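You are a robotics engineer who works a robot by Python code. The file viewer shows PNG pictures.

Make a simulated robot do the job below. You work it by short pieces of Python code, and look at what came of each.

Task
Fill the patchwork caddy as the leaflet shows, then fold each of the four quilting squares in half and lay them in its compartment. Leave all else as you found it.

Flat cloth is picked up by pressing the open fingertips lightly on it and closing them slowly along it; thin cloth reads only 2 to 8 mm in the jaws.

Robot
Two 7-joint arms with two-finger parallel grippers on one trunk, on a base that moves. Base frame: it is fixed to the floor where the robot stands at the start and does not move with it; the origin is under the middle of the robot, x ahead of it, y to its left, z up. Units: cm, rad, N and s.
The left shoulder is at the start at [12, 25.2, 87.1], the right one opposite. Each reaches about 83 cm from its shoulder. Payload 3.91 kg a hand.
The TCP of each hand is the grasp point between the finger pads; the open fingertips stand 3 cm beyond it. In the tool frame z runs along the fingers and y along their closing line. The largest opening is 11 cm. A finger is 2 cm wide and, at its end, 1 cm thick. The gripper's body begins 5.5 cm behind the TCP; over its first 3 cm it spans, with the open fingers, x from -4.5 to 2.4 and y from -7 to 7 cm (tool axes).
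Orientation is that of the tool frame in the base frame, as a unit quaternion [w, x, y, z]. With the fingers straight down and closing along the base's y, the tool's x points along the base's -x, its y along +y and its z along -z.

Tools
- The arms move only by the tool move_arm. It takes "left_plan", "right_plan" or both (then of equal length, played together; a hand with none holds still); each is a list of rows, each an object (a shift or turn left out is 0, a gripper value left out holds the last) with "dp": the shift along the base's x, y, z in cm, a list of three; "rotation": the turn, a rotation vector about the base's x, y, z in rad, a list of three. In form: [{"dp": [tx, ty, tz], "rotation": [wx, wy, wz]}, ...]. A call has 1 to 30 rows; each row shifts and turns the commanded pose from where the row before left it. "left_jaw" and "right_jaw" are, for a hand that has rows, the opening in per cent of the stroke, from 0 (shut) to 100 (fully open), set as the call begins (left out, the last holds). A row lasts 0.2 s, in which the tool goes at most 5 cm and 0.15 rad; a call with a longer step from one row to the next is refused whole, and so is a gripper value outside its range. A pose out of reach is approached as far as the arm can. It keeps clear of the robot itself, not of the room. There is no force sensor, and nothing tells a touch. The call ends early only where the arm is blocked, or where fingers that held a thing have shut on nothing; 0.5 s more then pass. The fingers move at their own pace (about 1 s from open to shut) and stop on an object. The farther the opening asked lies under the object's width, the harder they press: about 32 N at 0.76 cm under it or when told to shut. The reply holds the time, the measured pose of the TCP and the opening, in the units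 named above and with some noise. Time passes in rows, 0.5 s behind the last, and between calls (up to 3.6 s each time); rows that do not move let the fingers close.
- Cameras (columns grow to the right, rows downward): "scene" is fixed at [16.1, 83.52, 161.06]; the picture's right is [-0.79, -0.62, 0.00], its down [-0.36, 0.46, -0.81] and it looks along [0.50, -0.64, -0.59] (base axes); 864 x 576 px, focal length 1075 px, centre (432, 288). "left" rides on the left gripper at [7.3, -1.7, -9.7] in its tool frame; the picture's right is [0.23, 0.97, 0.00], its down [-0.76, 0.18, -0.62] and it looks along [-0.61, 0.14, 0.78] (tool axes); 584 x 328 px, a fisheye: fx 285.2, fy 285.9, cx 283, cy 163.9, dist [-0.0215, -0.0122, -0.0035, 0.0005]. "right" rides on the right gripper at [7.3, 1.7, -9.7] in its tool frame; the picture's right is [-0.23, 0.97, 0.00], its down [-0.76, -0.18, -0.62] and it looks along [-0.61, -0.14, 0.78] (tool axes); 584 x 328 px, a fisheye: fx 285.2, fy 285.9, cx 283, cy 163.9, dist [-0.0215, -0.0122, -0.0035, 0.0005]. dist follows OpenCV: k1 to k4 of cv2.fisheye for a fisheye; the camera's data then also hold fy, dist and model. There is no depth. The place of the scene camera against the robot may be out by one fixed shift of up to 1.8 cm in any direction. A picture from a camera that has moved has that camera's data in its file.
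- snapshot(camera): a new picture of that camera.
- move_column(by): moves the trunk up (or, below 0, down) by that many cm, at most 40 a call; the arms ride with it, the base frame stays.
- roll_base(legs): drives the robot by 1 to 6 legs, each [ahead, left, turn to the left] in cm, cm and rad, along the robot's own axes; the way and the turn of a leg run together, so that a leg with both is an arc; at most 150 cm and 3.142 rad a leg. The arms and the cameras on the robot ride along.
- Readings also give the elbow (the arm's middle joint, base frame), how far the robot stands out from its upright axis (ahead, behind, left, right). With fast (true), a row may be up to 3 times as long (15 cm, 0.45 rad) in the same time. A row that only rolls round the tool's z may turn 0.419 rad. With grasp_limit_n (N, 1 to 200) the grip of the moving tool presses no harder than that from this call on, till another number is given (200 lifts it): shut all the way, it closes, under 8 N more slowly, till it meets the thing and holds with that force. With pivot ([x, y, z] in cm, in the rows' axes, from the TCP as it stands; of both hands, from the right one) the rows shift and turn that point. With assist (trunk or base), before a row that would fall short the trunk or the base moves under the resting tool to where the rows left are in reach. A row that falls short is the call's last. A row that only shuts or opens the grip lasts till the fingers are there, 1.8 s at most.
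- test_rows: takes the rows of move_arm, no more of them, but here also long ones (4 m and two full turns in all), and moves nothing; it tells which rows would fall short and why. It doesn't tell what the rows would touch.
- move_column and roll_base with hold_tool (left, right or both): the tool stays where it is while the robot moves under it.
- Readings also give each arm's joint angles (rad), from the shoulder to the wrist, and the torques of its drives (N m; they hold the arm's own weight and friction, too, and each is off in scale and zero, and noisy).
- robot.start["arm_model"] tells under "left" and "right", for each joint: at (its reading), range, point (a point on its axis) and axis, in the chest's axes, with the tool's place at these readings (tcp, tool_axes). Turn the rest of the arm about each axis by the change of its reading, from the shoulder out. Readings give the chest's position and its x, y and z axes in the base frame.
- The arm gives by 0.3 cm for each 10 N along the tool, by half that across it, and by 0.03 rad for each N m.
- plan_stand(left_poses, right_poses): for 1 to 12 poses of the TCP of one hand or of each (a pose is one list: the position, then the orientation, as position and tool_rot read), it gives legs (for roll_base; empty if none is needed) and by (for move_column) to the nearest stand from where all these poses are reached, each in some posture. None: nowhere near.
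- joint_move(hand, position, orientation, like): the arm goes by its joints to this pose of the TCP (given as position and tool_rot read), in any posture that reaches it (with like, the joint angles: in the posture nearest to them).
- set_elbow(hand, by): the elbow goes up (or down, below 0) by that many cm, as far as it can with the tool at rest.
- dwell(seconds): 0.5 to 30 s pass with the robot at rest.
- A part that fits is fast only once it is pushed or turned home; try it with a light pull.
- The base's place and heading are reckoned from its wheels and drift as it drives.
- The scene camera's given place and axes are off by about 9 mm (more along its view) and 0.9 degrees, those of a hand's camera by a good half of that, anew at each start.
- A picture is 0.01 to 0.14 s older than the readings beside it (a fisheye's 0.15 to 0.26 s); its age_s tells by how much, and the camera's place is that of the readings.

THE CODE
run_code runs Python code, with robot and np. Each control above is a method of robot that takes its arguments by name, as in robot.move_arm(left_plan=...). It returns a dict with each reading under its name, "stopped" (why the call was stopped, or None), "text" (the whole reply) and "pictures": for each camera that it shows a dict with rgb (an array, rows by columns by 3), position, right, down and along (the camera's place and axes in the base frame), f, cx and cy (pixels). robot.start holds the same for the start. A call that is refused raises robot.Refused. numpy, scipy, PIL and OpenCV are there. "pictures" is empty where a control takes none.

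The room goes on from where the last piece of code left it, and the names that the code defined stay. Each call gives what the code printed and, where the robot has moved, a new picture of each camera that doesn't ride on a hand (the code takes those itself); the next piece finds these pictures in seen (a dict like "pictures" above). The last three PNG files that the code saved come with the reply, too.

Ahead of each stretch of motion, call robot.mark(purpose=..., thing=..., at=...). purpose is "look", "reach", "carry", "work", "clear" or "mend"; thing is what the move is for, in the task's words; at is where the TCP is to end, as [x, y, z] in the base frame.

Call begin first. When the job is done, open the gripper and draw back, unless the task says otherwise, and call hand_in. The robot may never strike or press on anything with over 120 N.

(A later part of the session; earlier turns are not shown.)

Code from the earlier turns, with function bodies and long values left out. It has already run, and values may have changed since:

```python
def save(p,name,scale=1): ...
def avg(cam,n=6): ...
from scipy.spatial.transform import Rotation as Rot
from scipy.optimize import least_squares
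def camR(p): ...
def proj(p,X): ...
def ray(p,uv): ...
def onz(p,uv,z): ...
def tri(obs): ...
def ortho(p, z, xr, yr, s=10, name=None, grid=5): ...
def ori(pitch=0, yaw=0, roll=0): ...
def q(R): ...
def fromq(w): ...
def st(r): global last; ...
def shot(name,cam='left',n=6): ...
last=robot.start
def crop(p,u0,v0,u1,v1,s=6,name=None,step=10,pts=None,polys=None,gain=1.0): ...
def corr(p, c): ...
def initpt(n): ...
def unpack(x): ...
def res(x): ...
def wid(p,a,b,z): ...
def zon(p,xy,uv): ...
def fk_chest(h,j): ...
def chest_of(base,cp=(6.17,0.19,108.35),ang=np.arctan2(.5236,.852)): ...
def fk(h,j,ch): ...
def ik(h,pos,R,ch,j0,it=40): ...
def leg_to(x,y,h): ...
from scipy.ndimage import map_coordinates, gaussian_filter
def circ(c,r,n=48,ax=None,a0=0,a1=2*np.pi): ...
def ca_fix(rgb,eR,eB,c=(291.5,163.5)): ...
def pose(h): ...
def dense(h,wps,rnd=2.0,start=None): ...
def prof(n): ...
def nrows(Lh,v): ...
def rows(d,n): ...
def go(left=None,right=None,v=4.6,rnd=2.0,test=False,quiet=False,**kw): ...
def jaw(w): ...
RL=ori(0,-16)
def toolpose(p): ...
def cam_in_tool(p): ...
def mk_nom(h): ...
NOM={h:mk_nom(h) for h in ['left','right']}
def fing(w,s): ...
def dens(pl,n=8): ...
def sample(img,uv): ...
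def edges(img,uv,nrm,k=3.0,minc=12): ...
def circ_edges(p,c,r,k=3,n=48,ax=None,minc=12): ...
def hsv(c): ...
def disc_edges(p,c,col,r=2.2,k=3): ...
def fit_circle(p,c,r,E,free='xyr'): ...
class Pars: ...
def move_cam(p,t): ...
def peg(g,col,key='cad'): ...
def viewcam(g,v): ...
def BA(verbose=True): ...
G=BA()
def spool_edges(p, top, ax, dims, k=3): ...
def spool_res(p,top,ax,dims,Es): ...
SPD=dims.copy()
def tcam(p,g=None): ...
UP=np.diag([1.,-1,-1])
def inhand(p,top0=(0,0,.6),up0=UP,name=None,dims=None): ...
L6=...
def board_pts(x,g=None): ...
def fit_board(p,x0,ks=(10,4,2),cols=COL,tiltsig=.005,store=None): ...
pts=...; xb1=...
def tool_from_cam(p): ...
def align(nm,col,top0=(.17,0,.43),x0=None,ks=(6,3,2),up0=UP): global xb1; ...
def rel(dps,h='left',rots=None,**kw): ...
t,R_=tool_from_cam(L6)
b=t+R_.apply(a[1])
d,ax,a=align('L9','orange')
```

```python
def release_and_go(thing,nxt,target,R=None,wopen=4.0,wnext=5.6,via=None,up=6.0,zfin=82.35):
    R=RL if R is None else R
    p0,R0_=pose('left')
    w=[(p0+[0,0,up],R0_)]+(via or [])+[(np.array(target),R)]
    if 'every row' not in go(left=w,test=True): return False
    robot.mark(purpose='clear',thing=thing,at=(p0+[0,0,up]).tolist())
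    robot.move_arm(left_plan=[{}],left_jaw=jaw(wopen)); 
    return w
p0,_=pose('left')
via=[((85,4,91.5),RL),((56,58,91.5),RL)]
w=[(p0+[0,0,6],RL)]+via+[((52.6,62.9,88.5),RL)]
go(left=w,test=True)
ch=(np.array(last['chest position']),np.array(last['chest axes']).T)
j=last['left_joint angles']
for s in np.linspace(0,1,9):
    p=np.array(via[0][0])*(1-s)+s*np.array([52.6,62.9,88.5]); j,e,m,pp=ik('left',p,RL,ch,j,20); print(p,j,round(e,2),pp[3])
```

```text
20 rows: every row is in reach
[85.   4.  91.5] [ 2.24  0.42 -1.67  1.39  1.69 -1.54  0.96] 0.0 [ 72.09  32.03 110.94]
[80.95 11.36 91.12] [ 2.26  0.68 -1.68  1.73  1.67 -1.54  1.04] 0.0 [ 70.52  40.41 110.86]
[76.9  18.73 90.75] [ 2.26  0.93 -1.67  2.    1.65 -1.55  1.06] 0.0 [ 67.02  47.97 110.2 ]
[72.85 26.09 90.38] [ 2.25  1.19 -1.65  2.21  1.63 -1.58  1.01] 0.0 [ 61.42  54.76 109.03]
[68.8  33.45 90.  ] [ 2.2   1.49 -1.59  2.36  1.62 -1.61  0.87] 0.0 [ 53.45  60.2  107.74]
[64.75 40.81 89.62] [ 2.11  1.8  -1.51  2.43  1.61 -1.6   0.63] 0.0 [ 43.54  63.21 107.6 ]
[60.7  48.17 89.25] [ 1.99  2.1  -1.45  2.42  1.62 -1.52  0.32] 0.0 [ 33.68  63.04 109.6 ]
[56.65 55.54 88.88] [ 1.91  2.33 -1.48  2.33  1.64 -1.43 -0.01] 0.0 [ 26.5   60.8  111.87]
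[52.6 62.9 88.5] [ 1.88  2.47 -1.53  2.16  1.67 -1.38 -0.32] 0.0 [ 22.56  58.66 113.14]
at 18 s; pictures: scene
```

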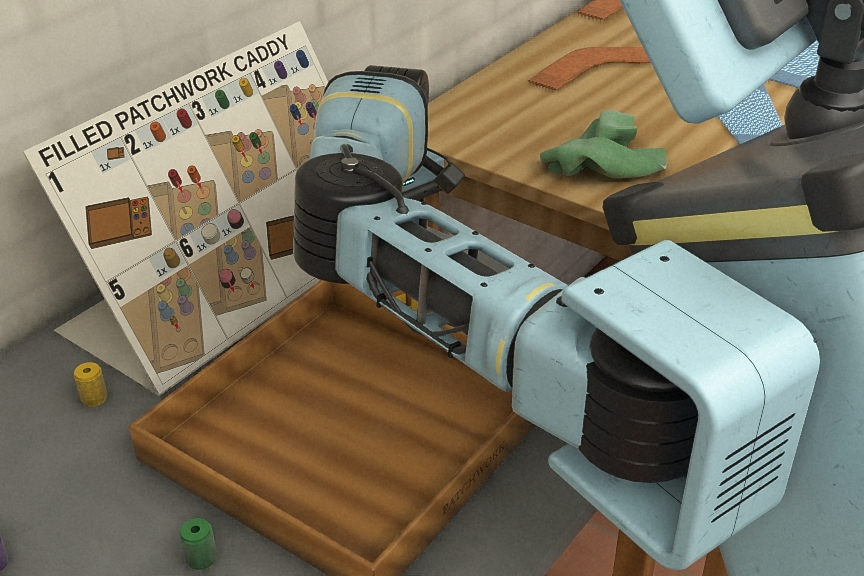

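```python
def look_spool(nm,guess,ztop=81.95):
    p=shot(nm); c=corr(p,G['left']); uv=proj(c,[guess[0],guess[1],ztop])
    # darkest blob near the prediction = bore
    gimg=gaussian_filter(p['rgb'].astype(float).max(2),2)-gaussian_filter(p['rgb'].astype(float).max(2),8); u0,v0=np.round(uv).astype(int); k=16
    sub=gimg[v0-k:v0+k+1,u0-k:u0+k+1]; iv,iu=np.unravel_index(sub.argmin(),sub.shape)
    top=onz(c,np.array([u0-k+iu,v0-k+iv],float),ztop)
    for k in [4,3,2]:
        Es=spool_edges(c,top,np.eye(3),SPD,k)
        s=least_squares(lambda x:np.r_[spool_res(c,x,np.eye(3),SPD,Es)/.4,(x[2]-ztop)/.3],top,loss='cauchy'); top=s.x
    print('spool top',top,'res',round(np.median(np.abs(s.fun))*.4,3),[int(E['ok'].sum()) for E in Es])
    polys=[proj(c,circ(top,SPD[0])),proj(c,circ(top,SPD[1])),proj(c,circ(top-[0,0,SPD[3]],SPD[2]))]
    crop(p,60,0,520,260,3,'a.png',polys=polys,step=20)
    return top
def let_go(thing,w=4.4):
    p0,_=pose('left'); robot.mark(purpose='clear',thing=thing,at=(p0+[0,0,6]).round(1).tolist())
    r=robot.move_arm(left_plan=[{'dp':[0,0,.2]}],left_jaw=jaw(w)); st(r)
let_go('orange spool')
p0,_=pose('left')
robot.mark(purpose='reach',thing='red spool',at=[52.6,62.9,82.4])
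go(left=[(p0+[0,0,7],RL),((72,40,91.5),RL),((54,61,91),RL),((52.6,62.9,88.3),RL)],rnd=1.6)
top=look_spool('L10',(52.6,62.9))
```

```text
t 18.9 stopped None
left [87.76, -1.37, 83.81] [0.001, 0.139, 0.99, -0.002] w 4.4 j [2.112, 0.211, -1.71, 1.066, 1.63, -1.438, 0.848] elb [72.0, 25.02, 106.6]
right [57.99, -27.06, 111.02] [0.001, 0.139, 0.99, -0.001] w 11.0 j [2.628, 0.908, -1.466, 1.957, -1.072, 1.902, -1.988] elb [37.59, -47.31, 118.69]
base [24.93, 7.97, -0.277] chest [30.45, 6.32, 108.37] [0.8198, -0.2321, -0.5235] out [68.0, 31.0, 37.0, 57.0] [-33.7, 17.8]
t 23.5 stopped None
left [52.61, 62.92, 88.31] [-0.002, 0.14, 0.99, 0.001] w 4.4 j [2.175, 2.468, -1.58, 2.161, 1.548, -1.616, -0.312] elb [22.12, 58.9, 106.01]
right [58.0, -27.07, 111.02] [0.001, 0.139, 0.99, -0.001] w 11.0 j [2.628, 0.908, -1.466, 1.958, -1.072, 1.902, -1.988] elb [37.59, -47.31, 118.69]
base [24.93, 7.97, -0.277] chest [30.45, 6.32, 108.37] [0.8198, -0.2321, -0.5235] out [46.0, 31.0, 66.0, 57.0] [-33.7, 17.8]
spool top [52.46 63.43 82.06] res 0.144 [72, 25, 24]
at 23 s; pictures: scene, a.png
```

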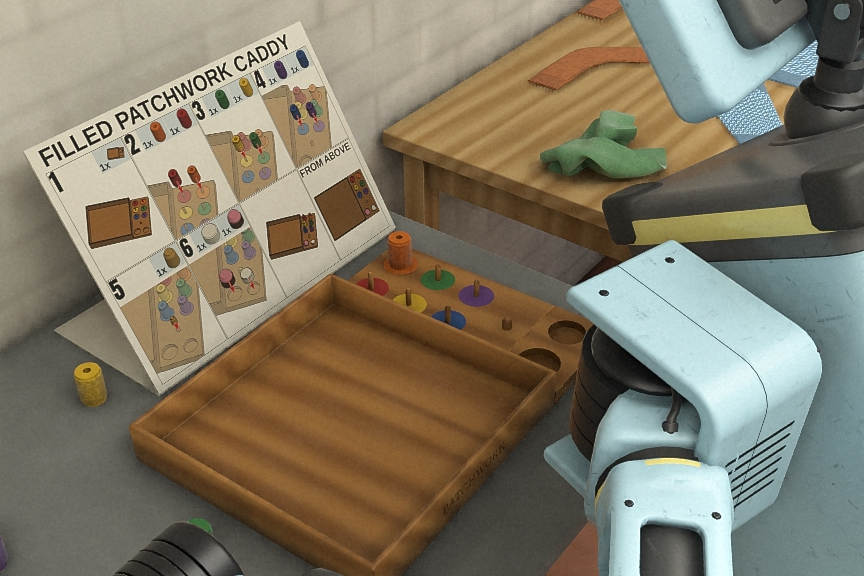

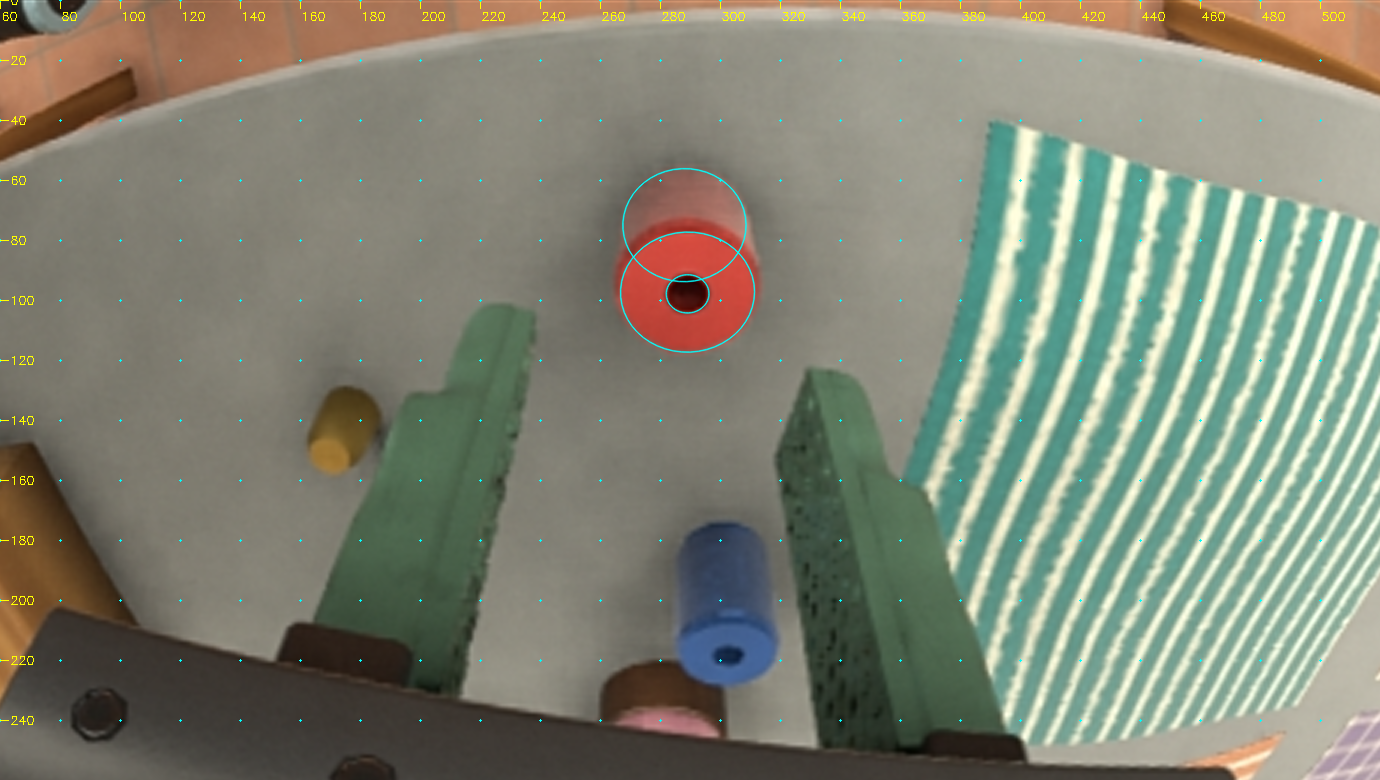

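```python
def grab_spool(top,R=None):
    R=RL if R is None else R
    go(left=[((top[0],top[1],top[2]+4),R),((top[0],top[1],top[2]+.42),R)],v=3,rnd=.6)
    r=robot.move_arm(left_plan=[{}],left_jaw=0,grasp_limit_n=15); st(r)
    return 2.7<r['left_width']<3.1
def carry_spool(col,nm,via,R=None,zh=87.2):
    R=RL if R is None else R
    a=inhand(shot(nm+'g'),(0,0,.43)); pts,Rb=board_pts(xb1)
    tp=pts[col]-R.apply([a[1][0],a[1][1],0]); tp[2]=zh+(a[1][2]-4.2)
    robot.mark(purpose='carry',thing=col+' spool',at=[tp[0],tp[1],84.0])
    p0,_=pose('left'); w=[(p0+[0,0,7.5],R)]+via+[((tp[0]-.3,tp[1]+1,91.5),R),(tp,R)]
    if 'every row' not in go(left=w,rnd=1.6,test=True): return None
    go(left=w,rnd=1.6)
    return align(nm,col,a[0],ks=(8,4,2))
if grab_spool(top):
    d,ax,a=carry_spool('red','L11',[((72,42,91.5),RL)])
```

```text
t 24.3 stopped None
left [52.48, 63.53, 82.43] [0.001, 0.14, 0.99, -0.001] w 4.4 j [2.211, 2.468, -1.772, 2.121, 1.438, -1.482, -0.339] elb [22.11, 58.79, 104.51]
right [58.01, -27.07, 111.02] [0.001, 0.139, 0.99, -0.001] w 11.0 j [2.63, 0.908, -1.464, 1.957, -1.072, 1.904, -1.988] elb [37.71, -47.29, 118.61]
base [24.93, 7.97, -0.277] chest [30.47, 6.29, 108.29] [0.8193, -0.232, -0.5243] out [46.0, 31.0, 67.0, 57.0] [-33.7, 17.8]
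t 25.5 stopped None
left [52.51, 63.45, 82.5] [0.001, 0.139, 0.99, -0.001] w 2.87 j [2.21, 2.47, -1.77, 2.124, 1.44, -1.482, -0.335] elb [22.09, 58.82, 104.62]
right [58.0, -27.06, 111.01] [0.001, 0.139, 0.99, -0.001] w 11.0 j [2.63, 0.908, -1.464, 1.957, -1.072, 1.904, -1.988] elb [37.71, -47.29, 118.61]
base [24.93, 7.97, -0.277] chest [30.47, 6.29, 108.29] [0.8194, -0.232, -0.5242] out [46.0, 31.0, 67.0, 57.0] [-33.7, 17.8]
in hand: top [-0.13  0.03  0.22] bottom [-0.09  0.02  4.02] tilt deg [0.19 0.66] res 0.11973867460465218 [72, 26, 24]
20 rows: every row is in reach
t 29.9 stopped None
left [87.19, 4.86, 86.99] [0.0, 0.139, 0.99, 0.0] w 2.87 j [2.072, 0.419, -1.534, 1.309, 1.524, -1.576, 0.885] elb [72.29, 31.9, 105.99]
right [58.0, -27.07, 111.02] [0.001, 0.139, 0.99, -0.001] w 11.0 j [2.627, 0.909, -1.466, 1.958, -1.073, 1.901, -1.988] elb [37.58, -47.3, 118.7]
base [24.93, 7.97, -0.277] chest [30.46, 6.31, 108.44] [0.8202, -0.2322, -0.5228] out [66.0, 31.0, 43.0, 57.0] [-33.7, 17.8]
in hand: top [-0.14  0.01  0.24] bottom [-0.12  0.    4.03] tilt deg [0.09 0.31] res 0.14224247761564437 [72, 26, 24]
board [81.71  1.52 79.2 ] [ 2.35 -0.16  0.05] res 0.177 {'orange': 37, 'red': 32, 'green': 34, 'yellow': 26}
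bottom [87.29  4.86 82.6 ] axis [ 0.01 -0.    1.  ] peg tip [87.36  4.85 81.59] err [ 0.08 -0.01 -1.01]
at 30 s; pictures: scene, a.png
```

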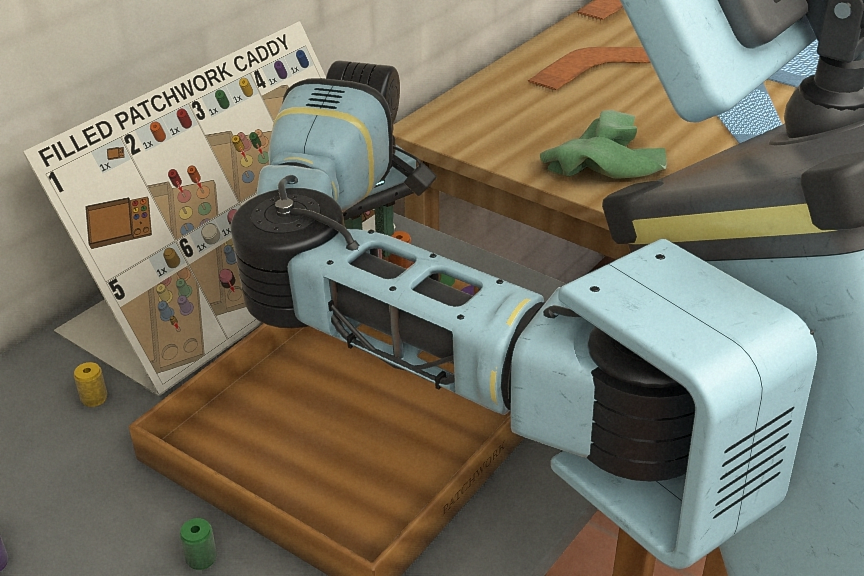

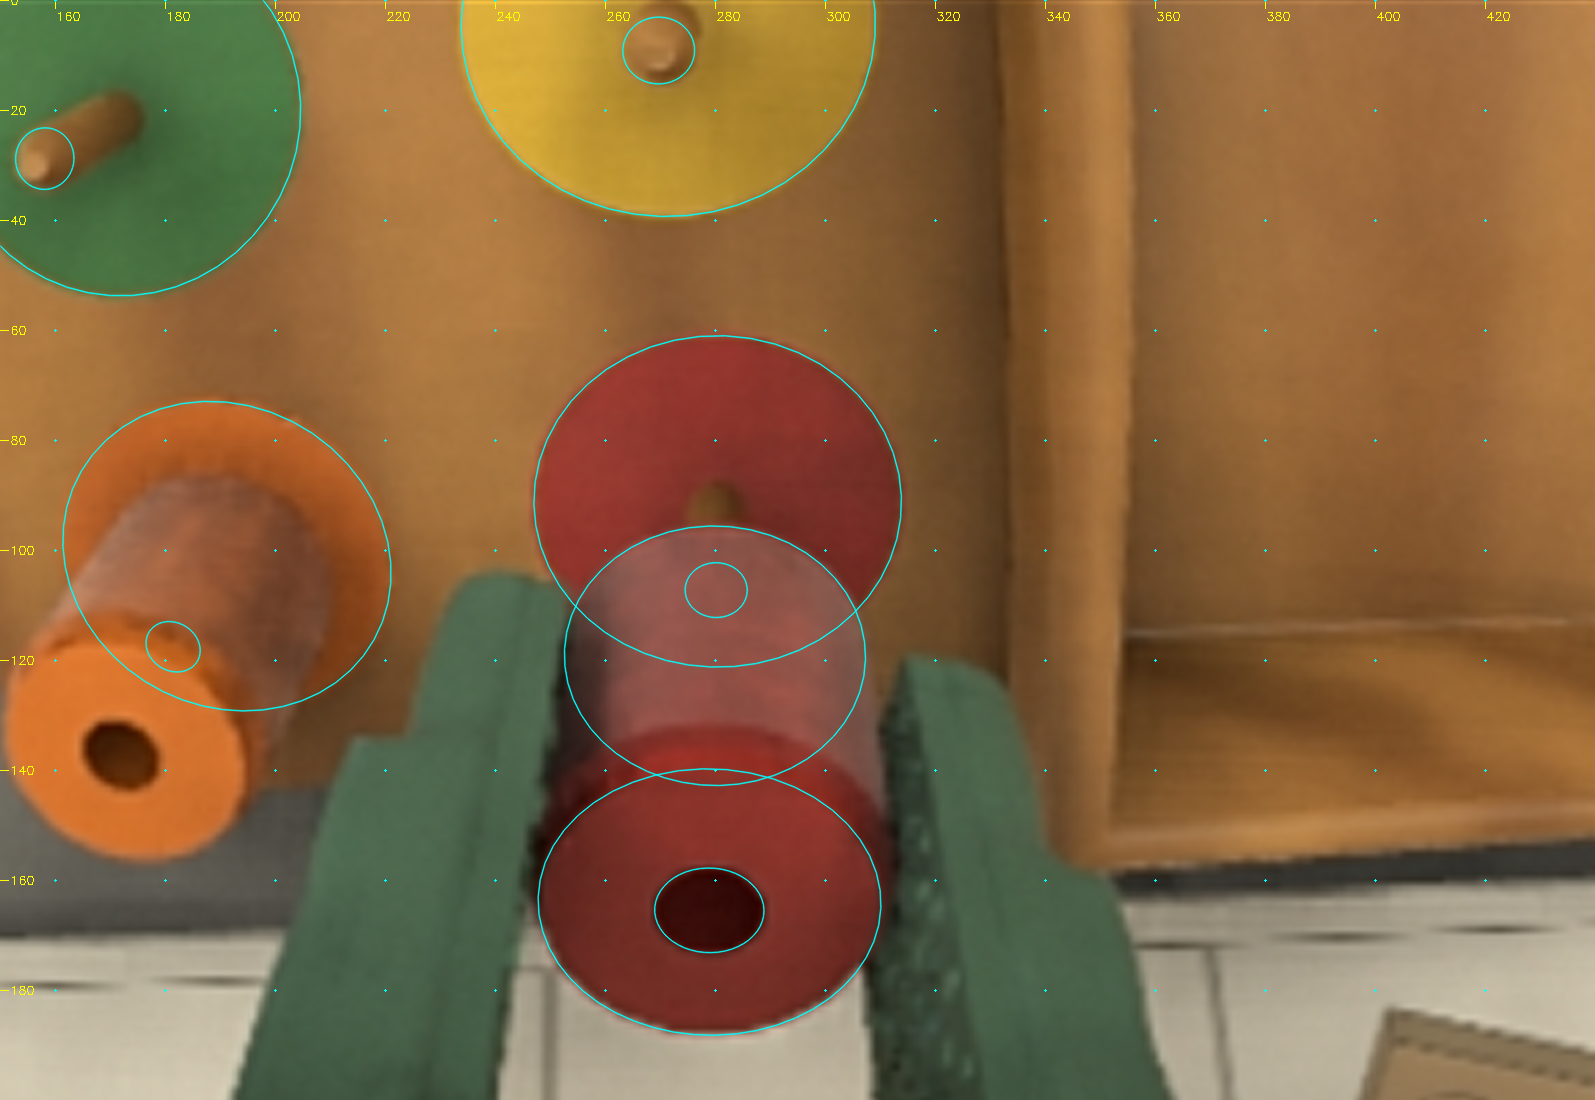

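```python
def insert(col,nm,d,a,extra=.08):
    tot=d[2]-2.4+.14-extra
    first=d[2]+.35
    rest=tot-first
    rel([[d[0],d[1],first],[0,0,-.4],[0,0,-.5],[0,0,(rest+1.2)*.5],[0,0,(rest+1.2)*.5],[0,0,-.3]])
    print(last['left_joint torques'])
    d2,ax,a2=align(nm,col,a[0]); print('gap to board',2.4-d2[2]-.14,'slip',a2[0]-a[0])
    return abs(2.4-d2[2]-.14)<.25 and np.hypot(d2[0],d2[1])<.2
ok=insert('red','L12',d,a); print(ok)
```

```text
t 31.4 stopped None
left [87.25, 4.86, 83.86] [0.001, 0.139, 0.99, 0.0] w 2.87 j [2.042, 0.415, -1.574, 1.297, 1.51, -1.515, 0.88] elb [72.31, 31.78, 104.71]
right [57.97, -27.04, 111.03] [0.001, 0.139, 0.99, -0.001] w 11.0 j [2.63, 0.908, -1.464, 1.957, -1.072, 1.904, -1.988] elb [37.7, -47.3, 118.61]
base [24.93, 7.97, -0.277] chest [30.45, 6.33, 108.31] [0.8196, -0.232, -0.5239] out [66.0, 31.0, 43.0, 57.0] [-33.7, 17.8]
[17.93, 1.34, 7.98, -0.42, -0.25, 0.14, 0.09]
in hand: top [-0.11  0.01  0.19] bottom [-0.11 -0.    3.99] tilt deg [ 0.12 -0.  ] res 0.14615584299696222 [72, 26, 24]
board [81.72  1.52 79.32] [ 2.26 -0.68  0.04] res 0.181 {'orange': 35, 'red': 22, 'green': 37, 'yellow': 28}
bottom [87.37  4.85 79.49] axis [-0.  0.  1.] peg tip [87.38  4.86 81.67] err [0.01 0.01 2.18]
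gap to board 0.08169791741493715 slip [ 0.03 -0.   -0.04]
True
at 31 s; pictures: scene, a.png
```

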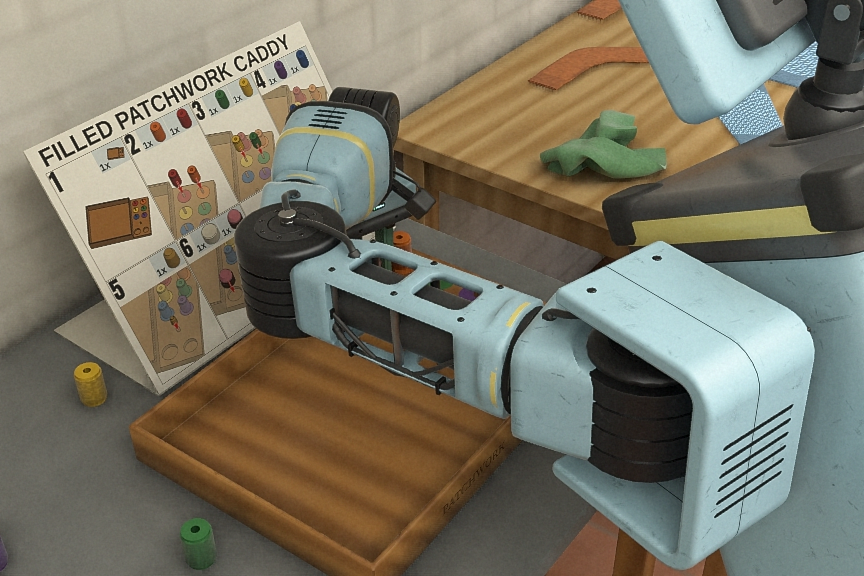

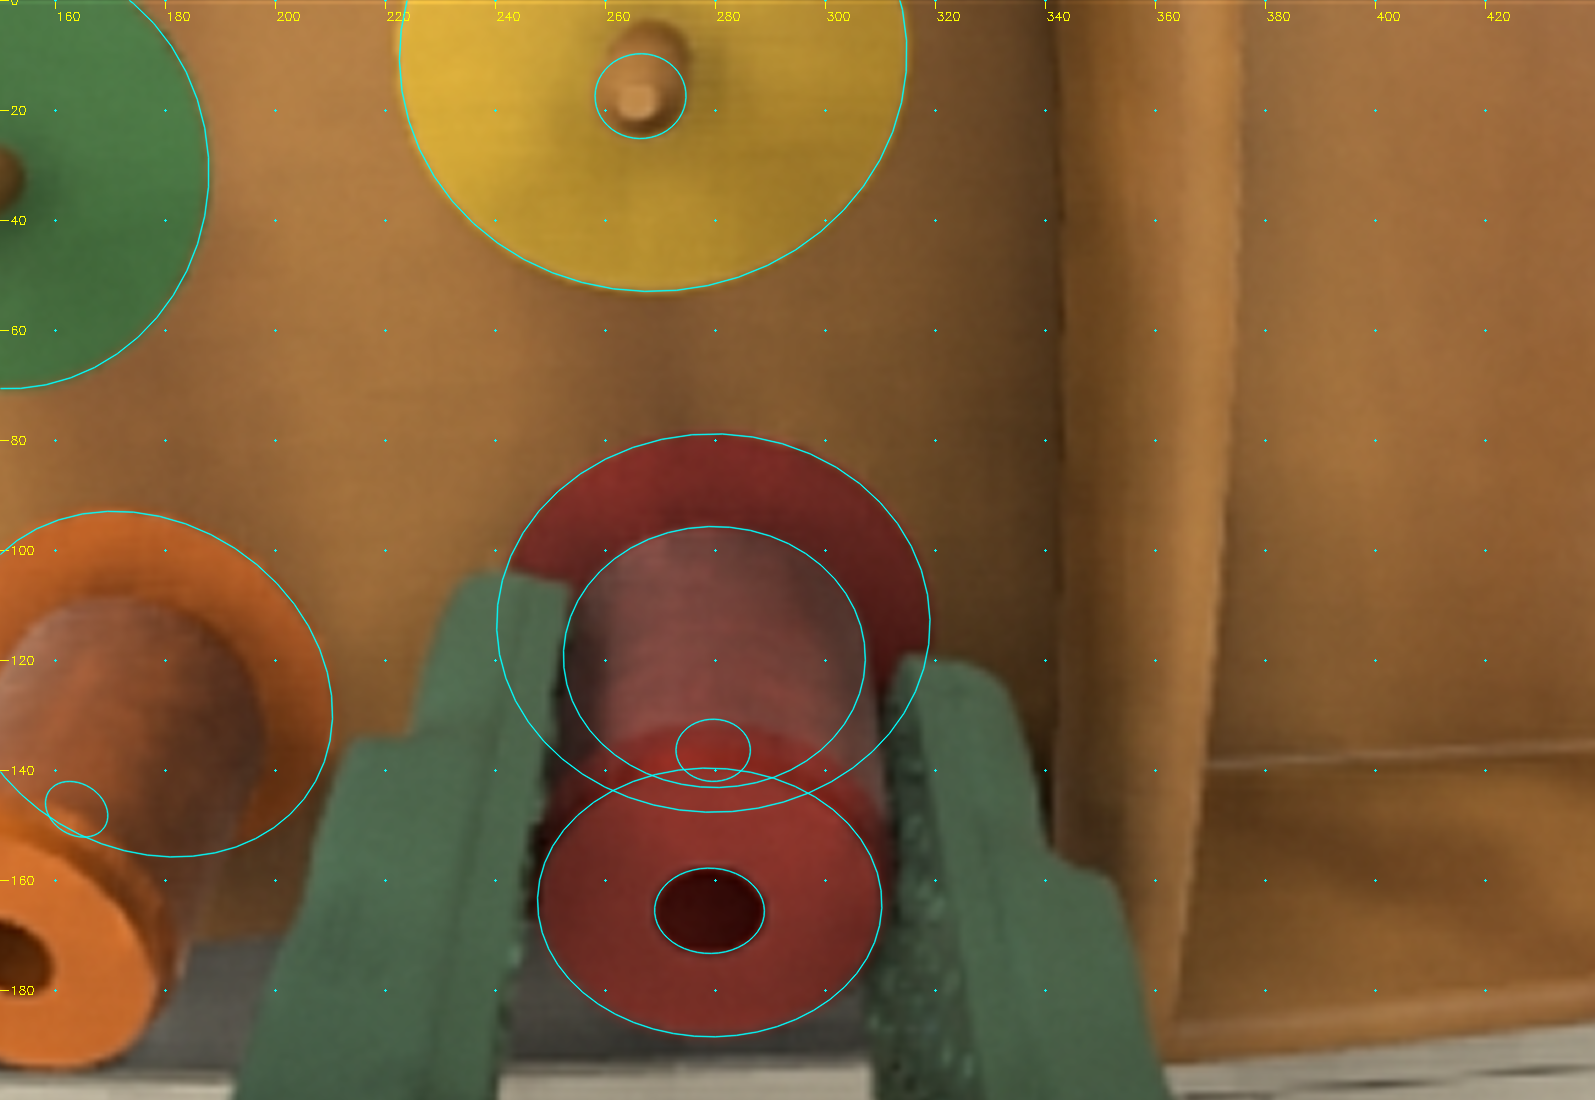

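```python
def to_next(thing,nxt,xy,via=[],R=None,z=88.3,w=4.3):
    R=RL if R is None else R
    let_go(thing,w)
    p0,R0_=pose('left')
    robot.mark(purpose='reach',thing=nxt,at=[xy[0],xy[1],82.4])
    d=np.array([p0[0]-xy[0],p0[1]-xy[1]]); d=d/np.linalg.norm(d)*2
    go(left=[(p0+[0,0,7],R0_)]+via+[((xy[0]+d[0],xy[1]+d[1],z+2.5),R),((xy[0],xy[1],z),R)],rnd=1.6)
to_next('red spool','green spool',(74.4,45.9))
top=look_spool('L13',(74.4,45.9))
```

```text
t 32.2 stopped None
left [87.26, 4.86, 83.86] [0.001, 0.139, 0.99, 0.0] w 4.27 j [2.042, 0.415, -1.574, 1.299, 1.508, -1.515, 0.881] elb [72.31, 31.78, 104.71]
right [58.0, -27.06, 111.01] [0.001, 0.139, 0.99, -0.001] w 11.0 j [2.63, 0.908, -1.464, 1.957, -1.072, 1.904, -1.988] elb [37.7, -47.3, 118.61]
base [24.93, 7.97, -0.277] chest [30.49, 6.31, 108.31] [0.8193, -0.232, -0.5243] out [66.0, 31.0, 43.0, 57.0] [-33.7, 17.8]
t 35.5 stopped None
left [74.37, 45.91, 88.23] [0.001, 0.139, 0.99, 0.003] w 4.27 j [2.033, 1.658, -1.485, 2.039, 1.571, -1.564, 0.377] elb [48.2, 62.19, 107.42]
right [58.0, -27.06, 111.03] [0.001, 0.139, 0.99, -0.001] w 11.0 j [2.632, 0.908, -1.463, 1.955, -1.07, 1.906, -1.988] elb [37.69, -47.21, 118.59]
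base [24.93, 7.97, -0.277] chest [30.49, 6.32, 108.22] [0.8189, -0.2319, -0.525] out [46.0, 31.0, 65.0, 57.0] [-33.7, 17.8]
spool top [74.24 45.78 81.95] res 0.102 [72, 25, 23]
at 35 s; pictures: scene, a.png
```

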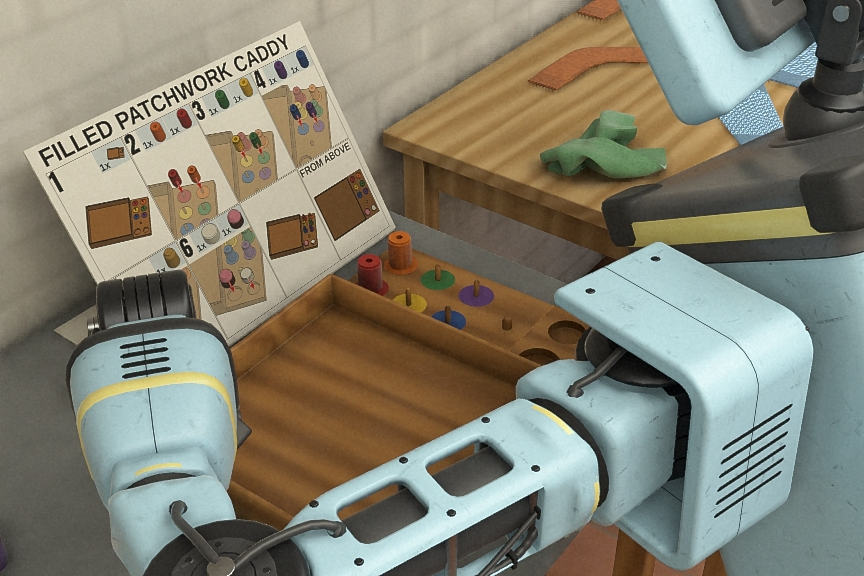

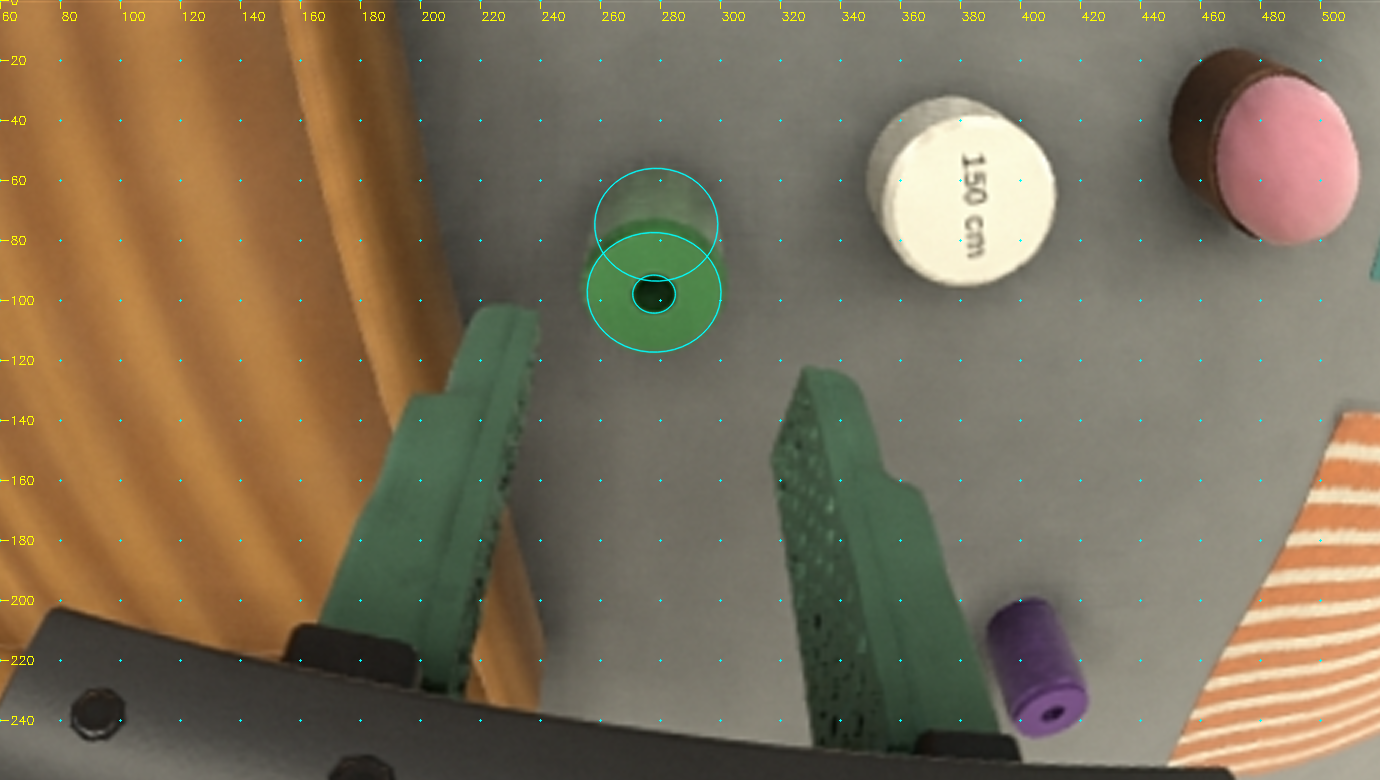

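```python
if grab_spool(top):
    d,ax,a=carry_spool('green','L14',[((77,34,91.5),RL)])
```

```text
t 36.3 stopped None
left [74.3, 45.73, 82.37] [-0.002, 0.14, 0.99, -0.001] w 4.27 j [1.923, 1.639, -1.564, 2.021, 1.504, -1.393, 0.384] elb [48.8, 62.01, 107.0]
right [57.99, -27.05, 111.02] [0.001, 0.139, 0.99, -0.001] w 11.0 j [2.632, 0.908, -1.464, 1.955, -1.07, 1.906, -1.988] elb [37.69, -47.21, 118.59]
base [24.93, 7.97, -0.277] chest [30.48, 6.33, 108.22] [0.819, -0.2319, -0.5249] out [46.0, 31.0, 65.0, 57.0] [-33.7, 17.8]
t 37.5 stopped None
left [74.27, 45.78, 82.36] [-0.002, 0.139, 0.99, -0.001] w 2.82 j [1.922, 1.641, -1.562, 2.021, 1.503, -1.393, 0.382] elb [48.69, 62.12, 107.1]
right [58.0, -27.06, 111.01] [0.001, 0.139, 0.99, -0.001] w 11.0 j [2.632, 0.908, -1.464, 1.955, -1.07, 1.906, -1.988] elb [37.69, -47.21, 118.59]
base [24.93, 7.97, -0.277] chest [30.49, 6.32, 108.22] [0.8189, -0.2319, -0.525] out [46.0, 31.0, 65.0, 57.0] [-33.7, 17.8]
in hand: top [0.05 0.02 0.37] bottom [0.03 0.   4.16] tilt deg [ 0.25 -0.28] res 0.13943881110423104 [72, 25, 21]
16 rows: every row is in reach
t 41.1 stopped None
left [81.88, -1.6, 87.19] [0.001, 0.139, 0.99, 0.001] w 2.82 j [2.1, 0.295, -1.566, 1.374, 1.546, -1.564, 1.075] elb [72.3, 27.71, 106.51]
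right [58.0, -27.08, 111.02] [0.001, 0.139, 0.99, -0.001] w 11.0 j [2.642, 0.908, -1.478, 1.955, -1.068, 1.899, -1.991] elb [37.5, -47.19, 118.8]
base [24.93, 7.97, -0.277] chest [30.47, 6.3, 108.27] [0.8192, -0.2319, -0.5245] out [63.0, 31.0, 39.0, 57.0] [-33.7, 17.8]
in hand: top [0.06 0.01 0.34] bottom [ 0.05 -0.01  4.14] tilt deg [ 0.2  -0.22] res 0.13161633799066155 [72, 24, 24]
board [81.64  1.46 79.15] [ 2.49 -0.01  0.27] res 0.15 {'red': 24, 'green': 34, 'yellow': 48, 'purple': 24, 'blue': 22}
bottom [81.84 -1.59 82.68] axis [-0.01  0.    1.  ] peg tip [81.78 -1.63 81.55] err [-0.06 -0.04 -1.13]
at 41 s; pictures: scene, a.png
```

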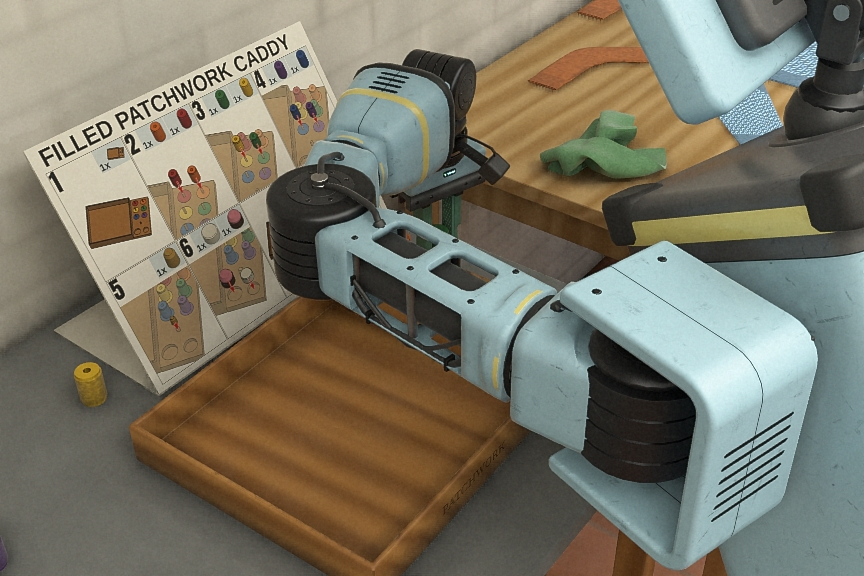

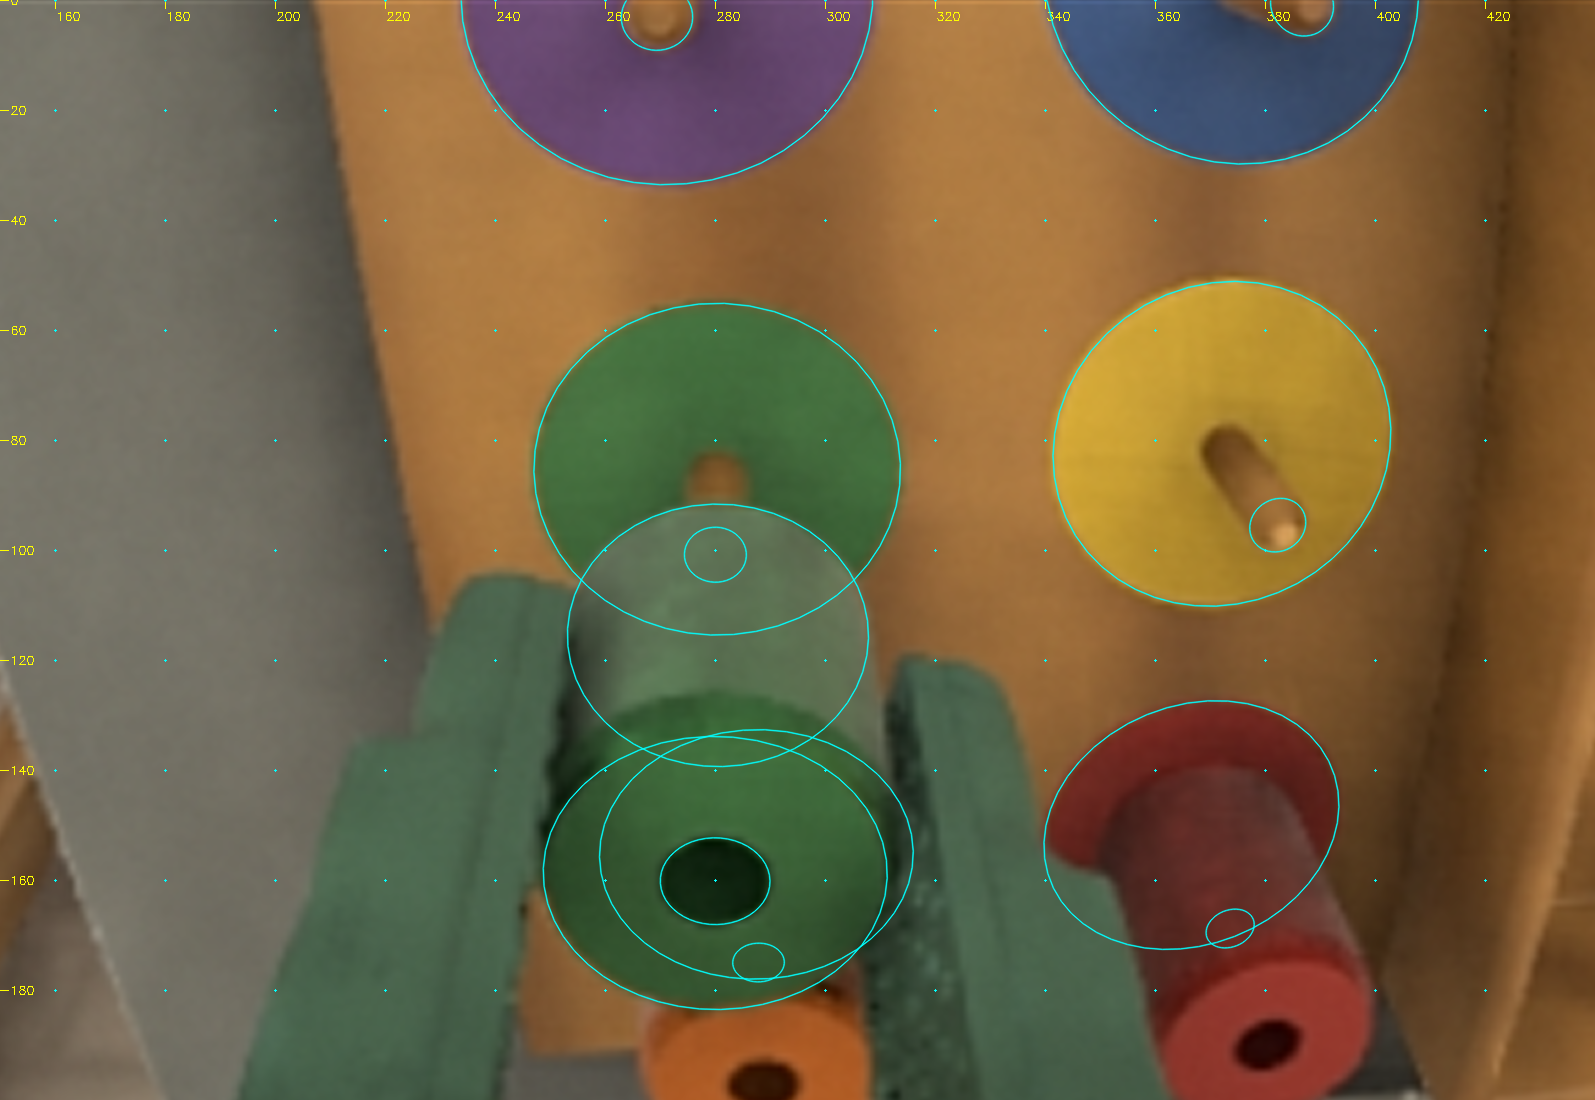

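```python
ok=insert('green','L15',d,a,extra=.0); print(ok)
Sg=viewcam(G,'S1')
BL=onz(Sg,np.array([158.6,396.]),77.75);BR=onz(Sg,np.array([396.,228]),77.75)
e=(BR-BL)/np.linalg.norm(BR-BL)
def onplane(p,uv,P_,n): d=ray(p,np.array(uv,float)); return p['position']+d*((P_-p['position'])@n)/(d@n)
TL=onplane(Sg,(24,151),BL,e);TR=onplane(Sg,(300,21),BR,e); print(BL,BR,TL,TR,onz(Sg,np.array([54.,330]),77.75))
print(onz(viewcam(G,'L2'),np.array([354.,100]),77.75))
```

```text
t 42.5 stopped None
left [81.82, -1.62, 84.02] [0.001, 0.139, 0.99, 0.0] w 2.82 j [2.046, 0.291, -1.583, 1.367, 1.503, -1.522, 1.073] elb [72.2, 27.7, 104.69]
right [57.99, -27.05, 111.03] [0.001, 0.139, 0.99, -0.001] w 11.0 j [2.642, 0.908, -1.478, 1.957, -1.068, 1.899, -1.991] elb [37.5, -47.19, 118.8]
base [24.93, 7.97, -0.277] chest [30.46, 6.31, 108.29] [0.8193, -0.232, -0.5243] out [63.0, 31.0, 39.0, 57.0] [-33.7, 17.8]
[17.25, 0.72, 7.94, -1.5, -0.28, 0.17, 0.0]
in hand: top [0.06 0.01 0.35] bottom [ 0.05 -0.    4.14] tilt deg [ 0.21 -0.13] res 0.08977893994723025 [72, 25, 24]
board [81.63  1.5  79.19] [ 2.39 -0.34  0.23] res 0.171 {'orange': 8, 'red': 19, 'green': 25, 'yellow': 46, 'purple': 26, 'blue': 25}
bottom [81.78 -1.61 79.5 ] axis [-0.  0.  1.] peg tip [81.76 -1.57 81.61] err [-0.01  0.04  2.11]
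gap to board 0.15002021504948904 slip [-0.01  0.    0.  ]
True
[95.11 33.27 77.75] [95.47 -8.91 77.75] [109.7  33.4 104.1] [110.5   -8.78 103.79] [114.23  33.24  77.75]
[95.4  33.29 77.75]
at 43 s; pictures: scene, a.png
```

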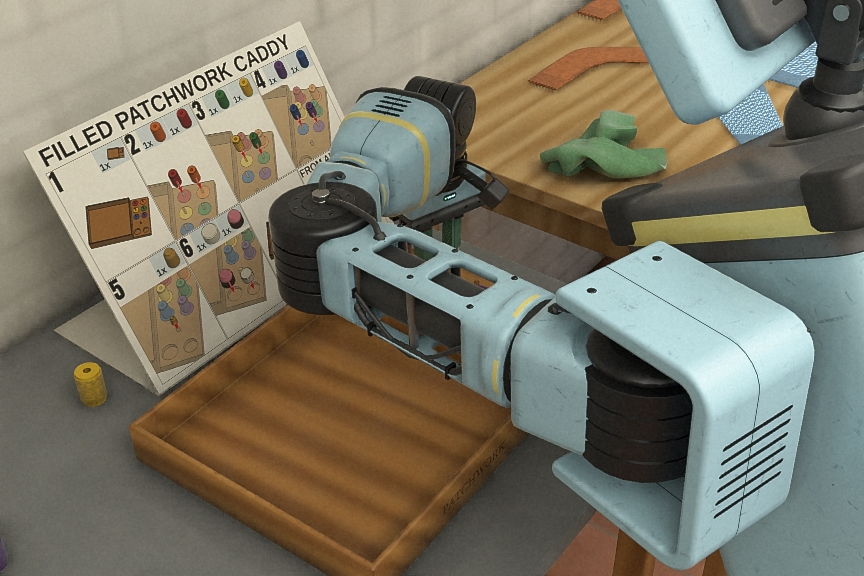

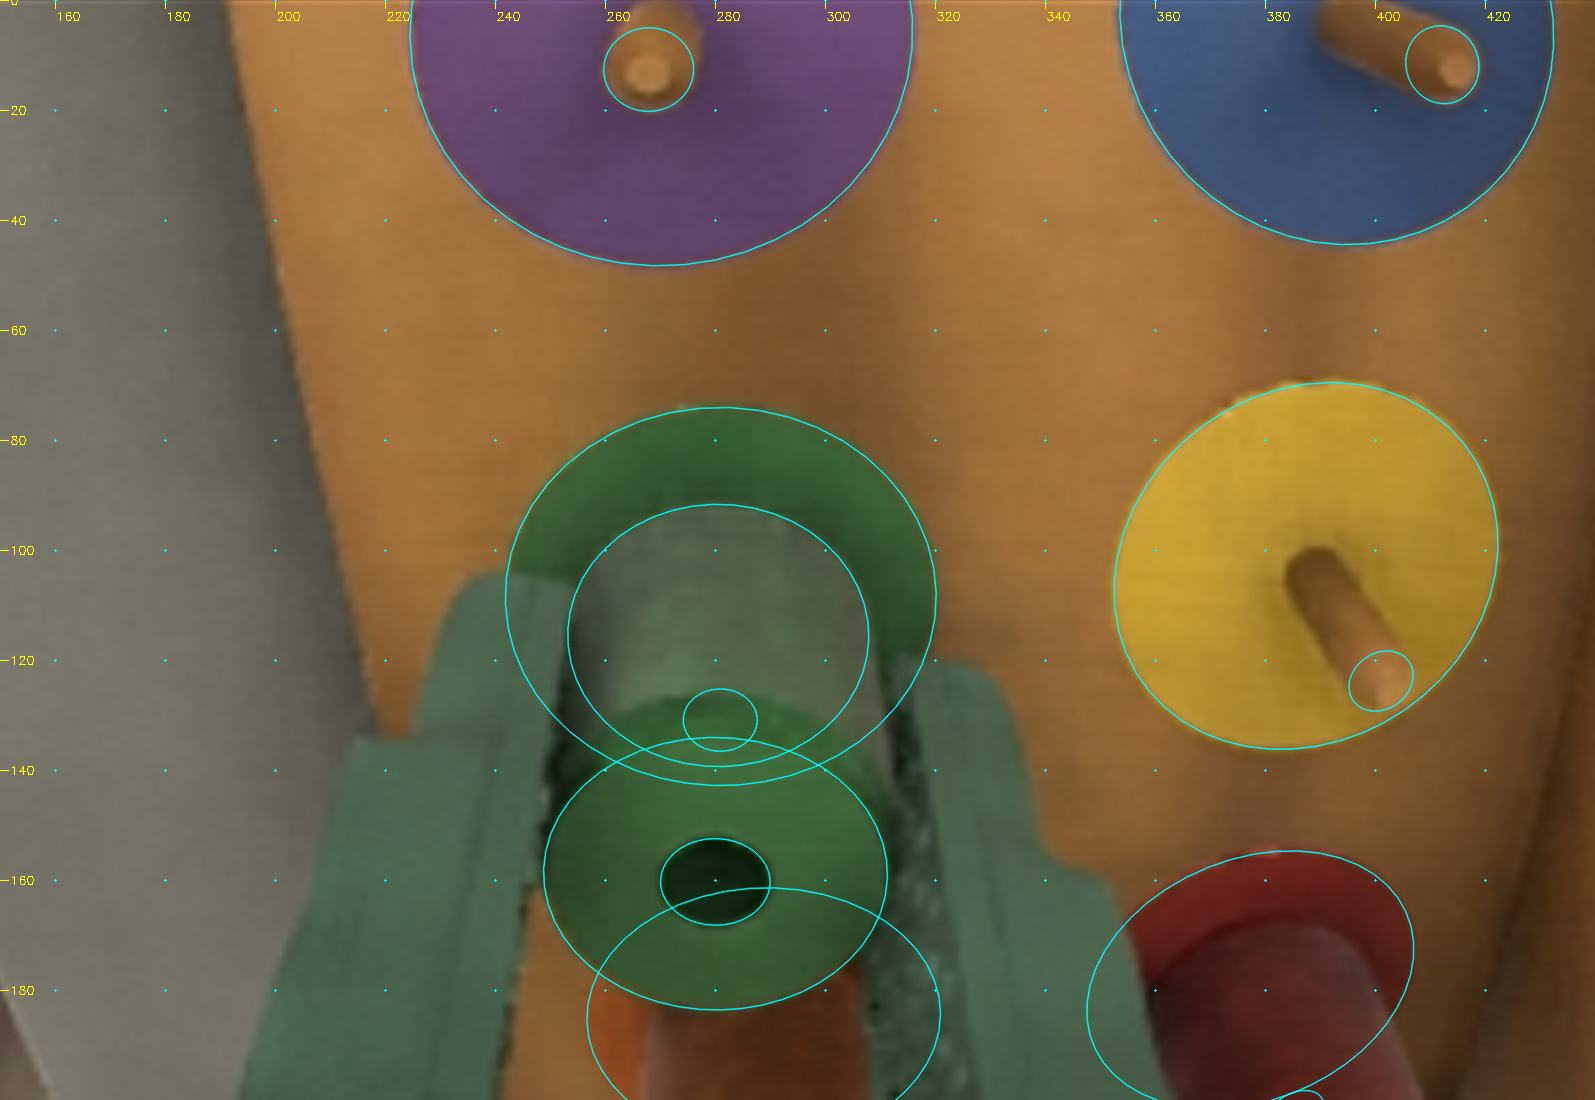

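```python
def box(x,y,z,n=7): return np.array(np.meshgrid(np.linspace(*x,n),np.linspace(*y,n),np.linspace(*z,n))).reshape(3,-1).T
def grip_pts(w):
    return dict(f=np.vstack([box((-1,1),(s*w/2,s*(w/2+1)),(0,3),4) for s in(-1,1)]+[box((-1.1,1.1),(s*w/2,s*(w/2+2)),(-5.5,0),4) for s in(-1,1)]),
      b=box((-4.5,2.4),(-7,7),(-8.5,-5.5)),u=box((-5,5),(-6.5,6.5),(-14,-8.5)),c=box((4,10),(-4.5,2),(-13,-8)),w=box((-6.5,6.5),(-6.5,6.5),(-25,-14)))
def leaf_d(X):
    o=np.array([95.1,-8.9,77.7]);u=np.array([14.7,0,26.3]);Lu=np.linalg.norm(u);u=u/Lu
    d=X-o; a=np.clip(d@u,0,Lu); b=np.clip(d[:,1],0,42.3); return np.linalg.norm(d-a[:,None]*u-np.outer(b,[0,1,0]),axis=1).min()
ch=(np.array(last['chest position']),np.array(last['chest axes']).T)
for pit in [0,15,25,35]:
  for yaw in [-16,-45,-60,-75]:
    R_=ori(pit,yaw); c=np.array([100.6,37.8,80.9]); tcp=c-R_.apply([0,0,1.5]); gp=grip_pts(4.3)
    cl={k:round(min(leaf_d(tcp+R_.apply(v)+[0,0,dz]) for dz in[0,3,6]),1) for k,v in gp.items()}
    j,e,m,pp=ik('left',tcp,R_,ch,[2.05,1.2,-1.6,1.,1.55,-1.4,0.3],25)
    print(pit,yaw,cl,j,round(e,2),round(m.min(),2))
```

```text
0 -16 {'f': np.float64(0.1), 'b': np.float64(0.0), 'u': np.float64(0.0), 'c': np.float64(6.0), 'w': np.float64(0.1)} [ 2.02  0.72 -1.57  0.67  1.58 -1.47 -0.05] 0.0 0.54
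0 -45 {'f': np.float64(0.7), 'b': np.float64(0.1), 'u': np.float64(0.1), 'c': np.float64(7.7), 'w': np.float64(0.3)} [ 2.02  0.72 -1.57  0.67  1.58 -1.47 -0.56] 0.0 0.54
0 -60 {'f': np.float64(1.4), 'b': np.float64(0.0), 'u': np.float64(0.1), 'c': np.float64(8.3), 'w': np.float64(0.2)} [ 2.02  0.72 -1.57  0.67  1.58 -1.47 -0.82] 0.0 0.54
0 -75 {'f': np.float64(2.4), 'b': np.float64(0.1), 'u': np.float64(0.1), 'c': np.float64(8.6), 'w': np.float64(0.1)} [ 2.02  0.72 -1.57  0.67  1.58 -1.47 -1.08] 0.0 0.54
15 -16 {'f': np.float64(0.4), 'b': np.float64(0.0), 'u': np.float64(1.3), 'c': np.float64(7.3), 'w': np.float64(3.9)} [ 1.98  0.96 -1.53  1.1   1.5  -1.2   0.15] 0.0 0.81
15 -45 {'f': np.float64(1.0), 'b': np.float64(1.1), 'u': np.float64(2.4), 'c': np.float64(9.3), 'w': np.float64(4.5)} [ 1.96  0.93 -1.49  0.97  1.65 -1.24 -0.5 ] 0.0 0.77
15 -60 {'f': np.float64(1.7), 'b': np.float64(1.7), 'u': np.float64(2.7), 'c': np.float64(10.2), 'w': np.float64(4.2)} [ 1.96  0.89 -1.47  0.87  1.71 -1.3  -0.83] 0.0 0.71
15 -75 {'f': np.float64(2.3), 'b': np.float64(2.0), 'u': np.float64(2.7), 'c': np.float64(10.7), 'w': np.float64(3.4)} [ 1.96  0.83 -1.46  0.73  1.75 -1.38 -1.17] 0.0 0.63
25 -16 {'f': np.float64(0.4), 'b': np.float64(1.0), 'u': np.float64(3.0), 'c': np.float64(7.9), 'w': np.float64(6.5)} [ 1.94  1.07 -1.53  1.29  1.42 -1.    0.25] 0.0 1.0
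25 -45 {'f': np.float64(1.1), 'b': np.float64(2.5), 'u': np.float64(4.3), 'c': np.float64(10.1), 'w': np.float64(7.2)} [ 1.9   1.04 -1.46  1.1   1.72 -1.06 -0.52] 0.0 0.94
25 -60 {'f': np.float64(1.6), 'b': np.float64(3.1), 'u': np.float64(4.6), 'c': np.float64(11.1), 'w': np.float64(7.0)} [ 1.89  0.98 -1.41  0.94  1.83 -1.18 -0.9 ] 0.0 0.83
25 -75 {'f': np.float64(2.1), 'b': np.float64(3.4), 'u': np.float64(4.6), 'c': np.float64(11.8), 'w': np.float64(6.3)} [ 1.9   0.88 -1.38  0.72  1.88 -1.33 -1.27] 0.0 0.68
35 -16 {'f': np.float64(0.4), 'b': np.float64(2.2), 'u': np.float64(4.6), 'c': np.float64(8.2), 'w': np.float64(8.9)} [ 1.9   1.16 -1.54  1.42  1.3  -0.8   0.37] 0.0 1.02
35 -45 {'f': np.float64(1.0), 'b': np.float64(3.9), 'u': np.float64(6.0), 'c': np.float64(10.6), 'w': np.float64(9.8)} [ 1.83  1.12 -1.42  1.18  1.83 -0.88 -0.59] 0.0 1.03
35 -60 {'f': np.float64(1.4), 'b': np.float64(4.4), 'u': np.float64(6.5), 'c': np.float64(11.8), 'w': np.float64(9.8)} [ 1.81  1.04 -1.34  0.98  1.98 -1.07 -1.01] 0.0 0.89
35 -75 {'f': np.float64(2.0), 'b': np.float64(4.8), 'u': np.float64(6.5), 'c': np.float64(12.7), 'w': np.float64(9.2)} [ 1.83  0.9  -1.29  0.68  2.02 -1.31 -1.38] 0.0 0.64
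at 43 s; pictures: none, as the robot has not moved
```

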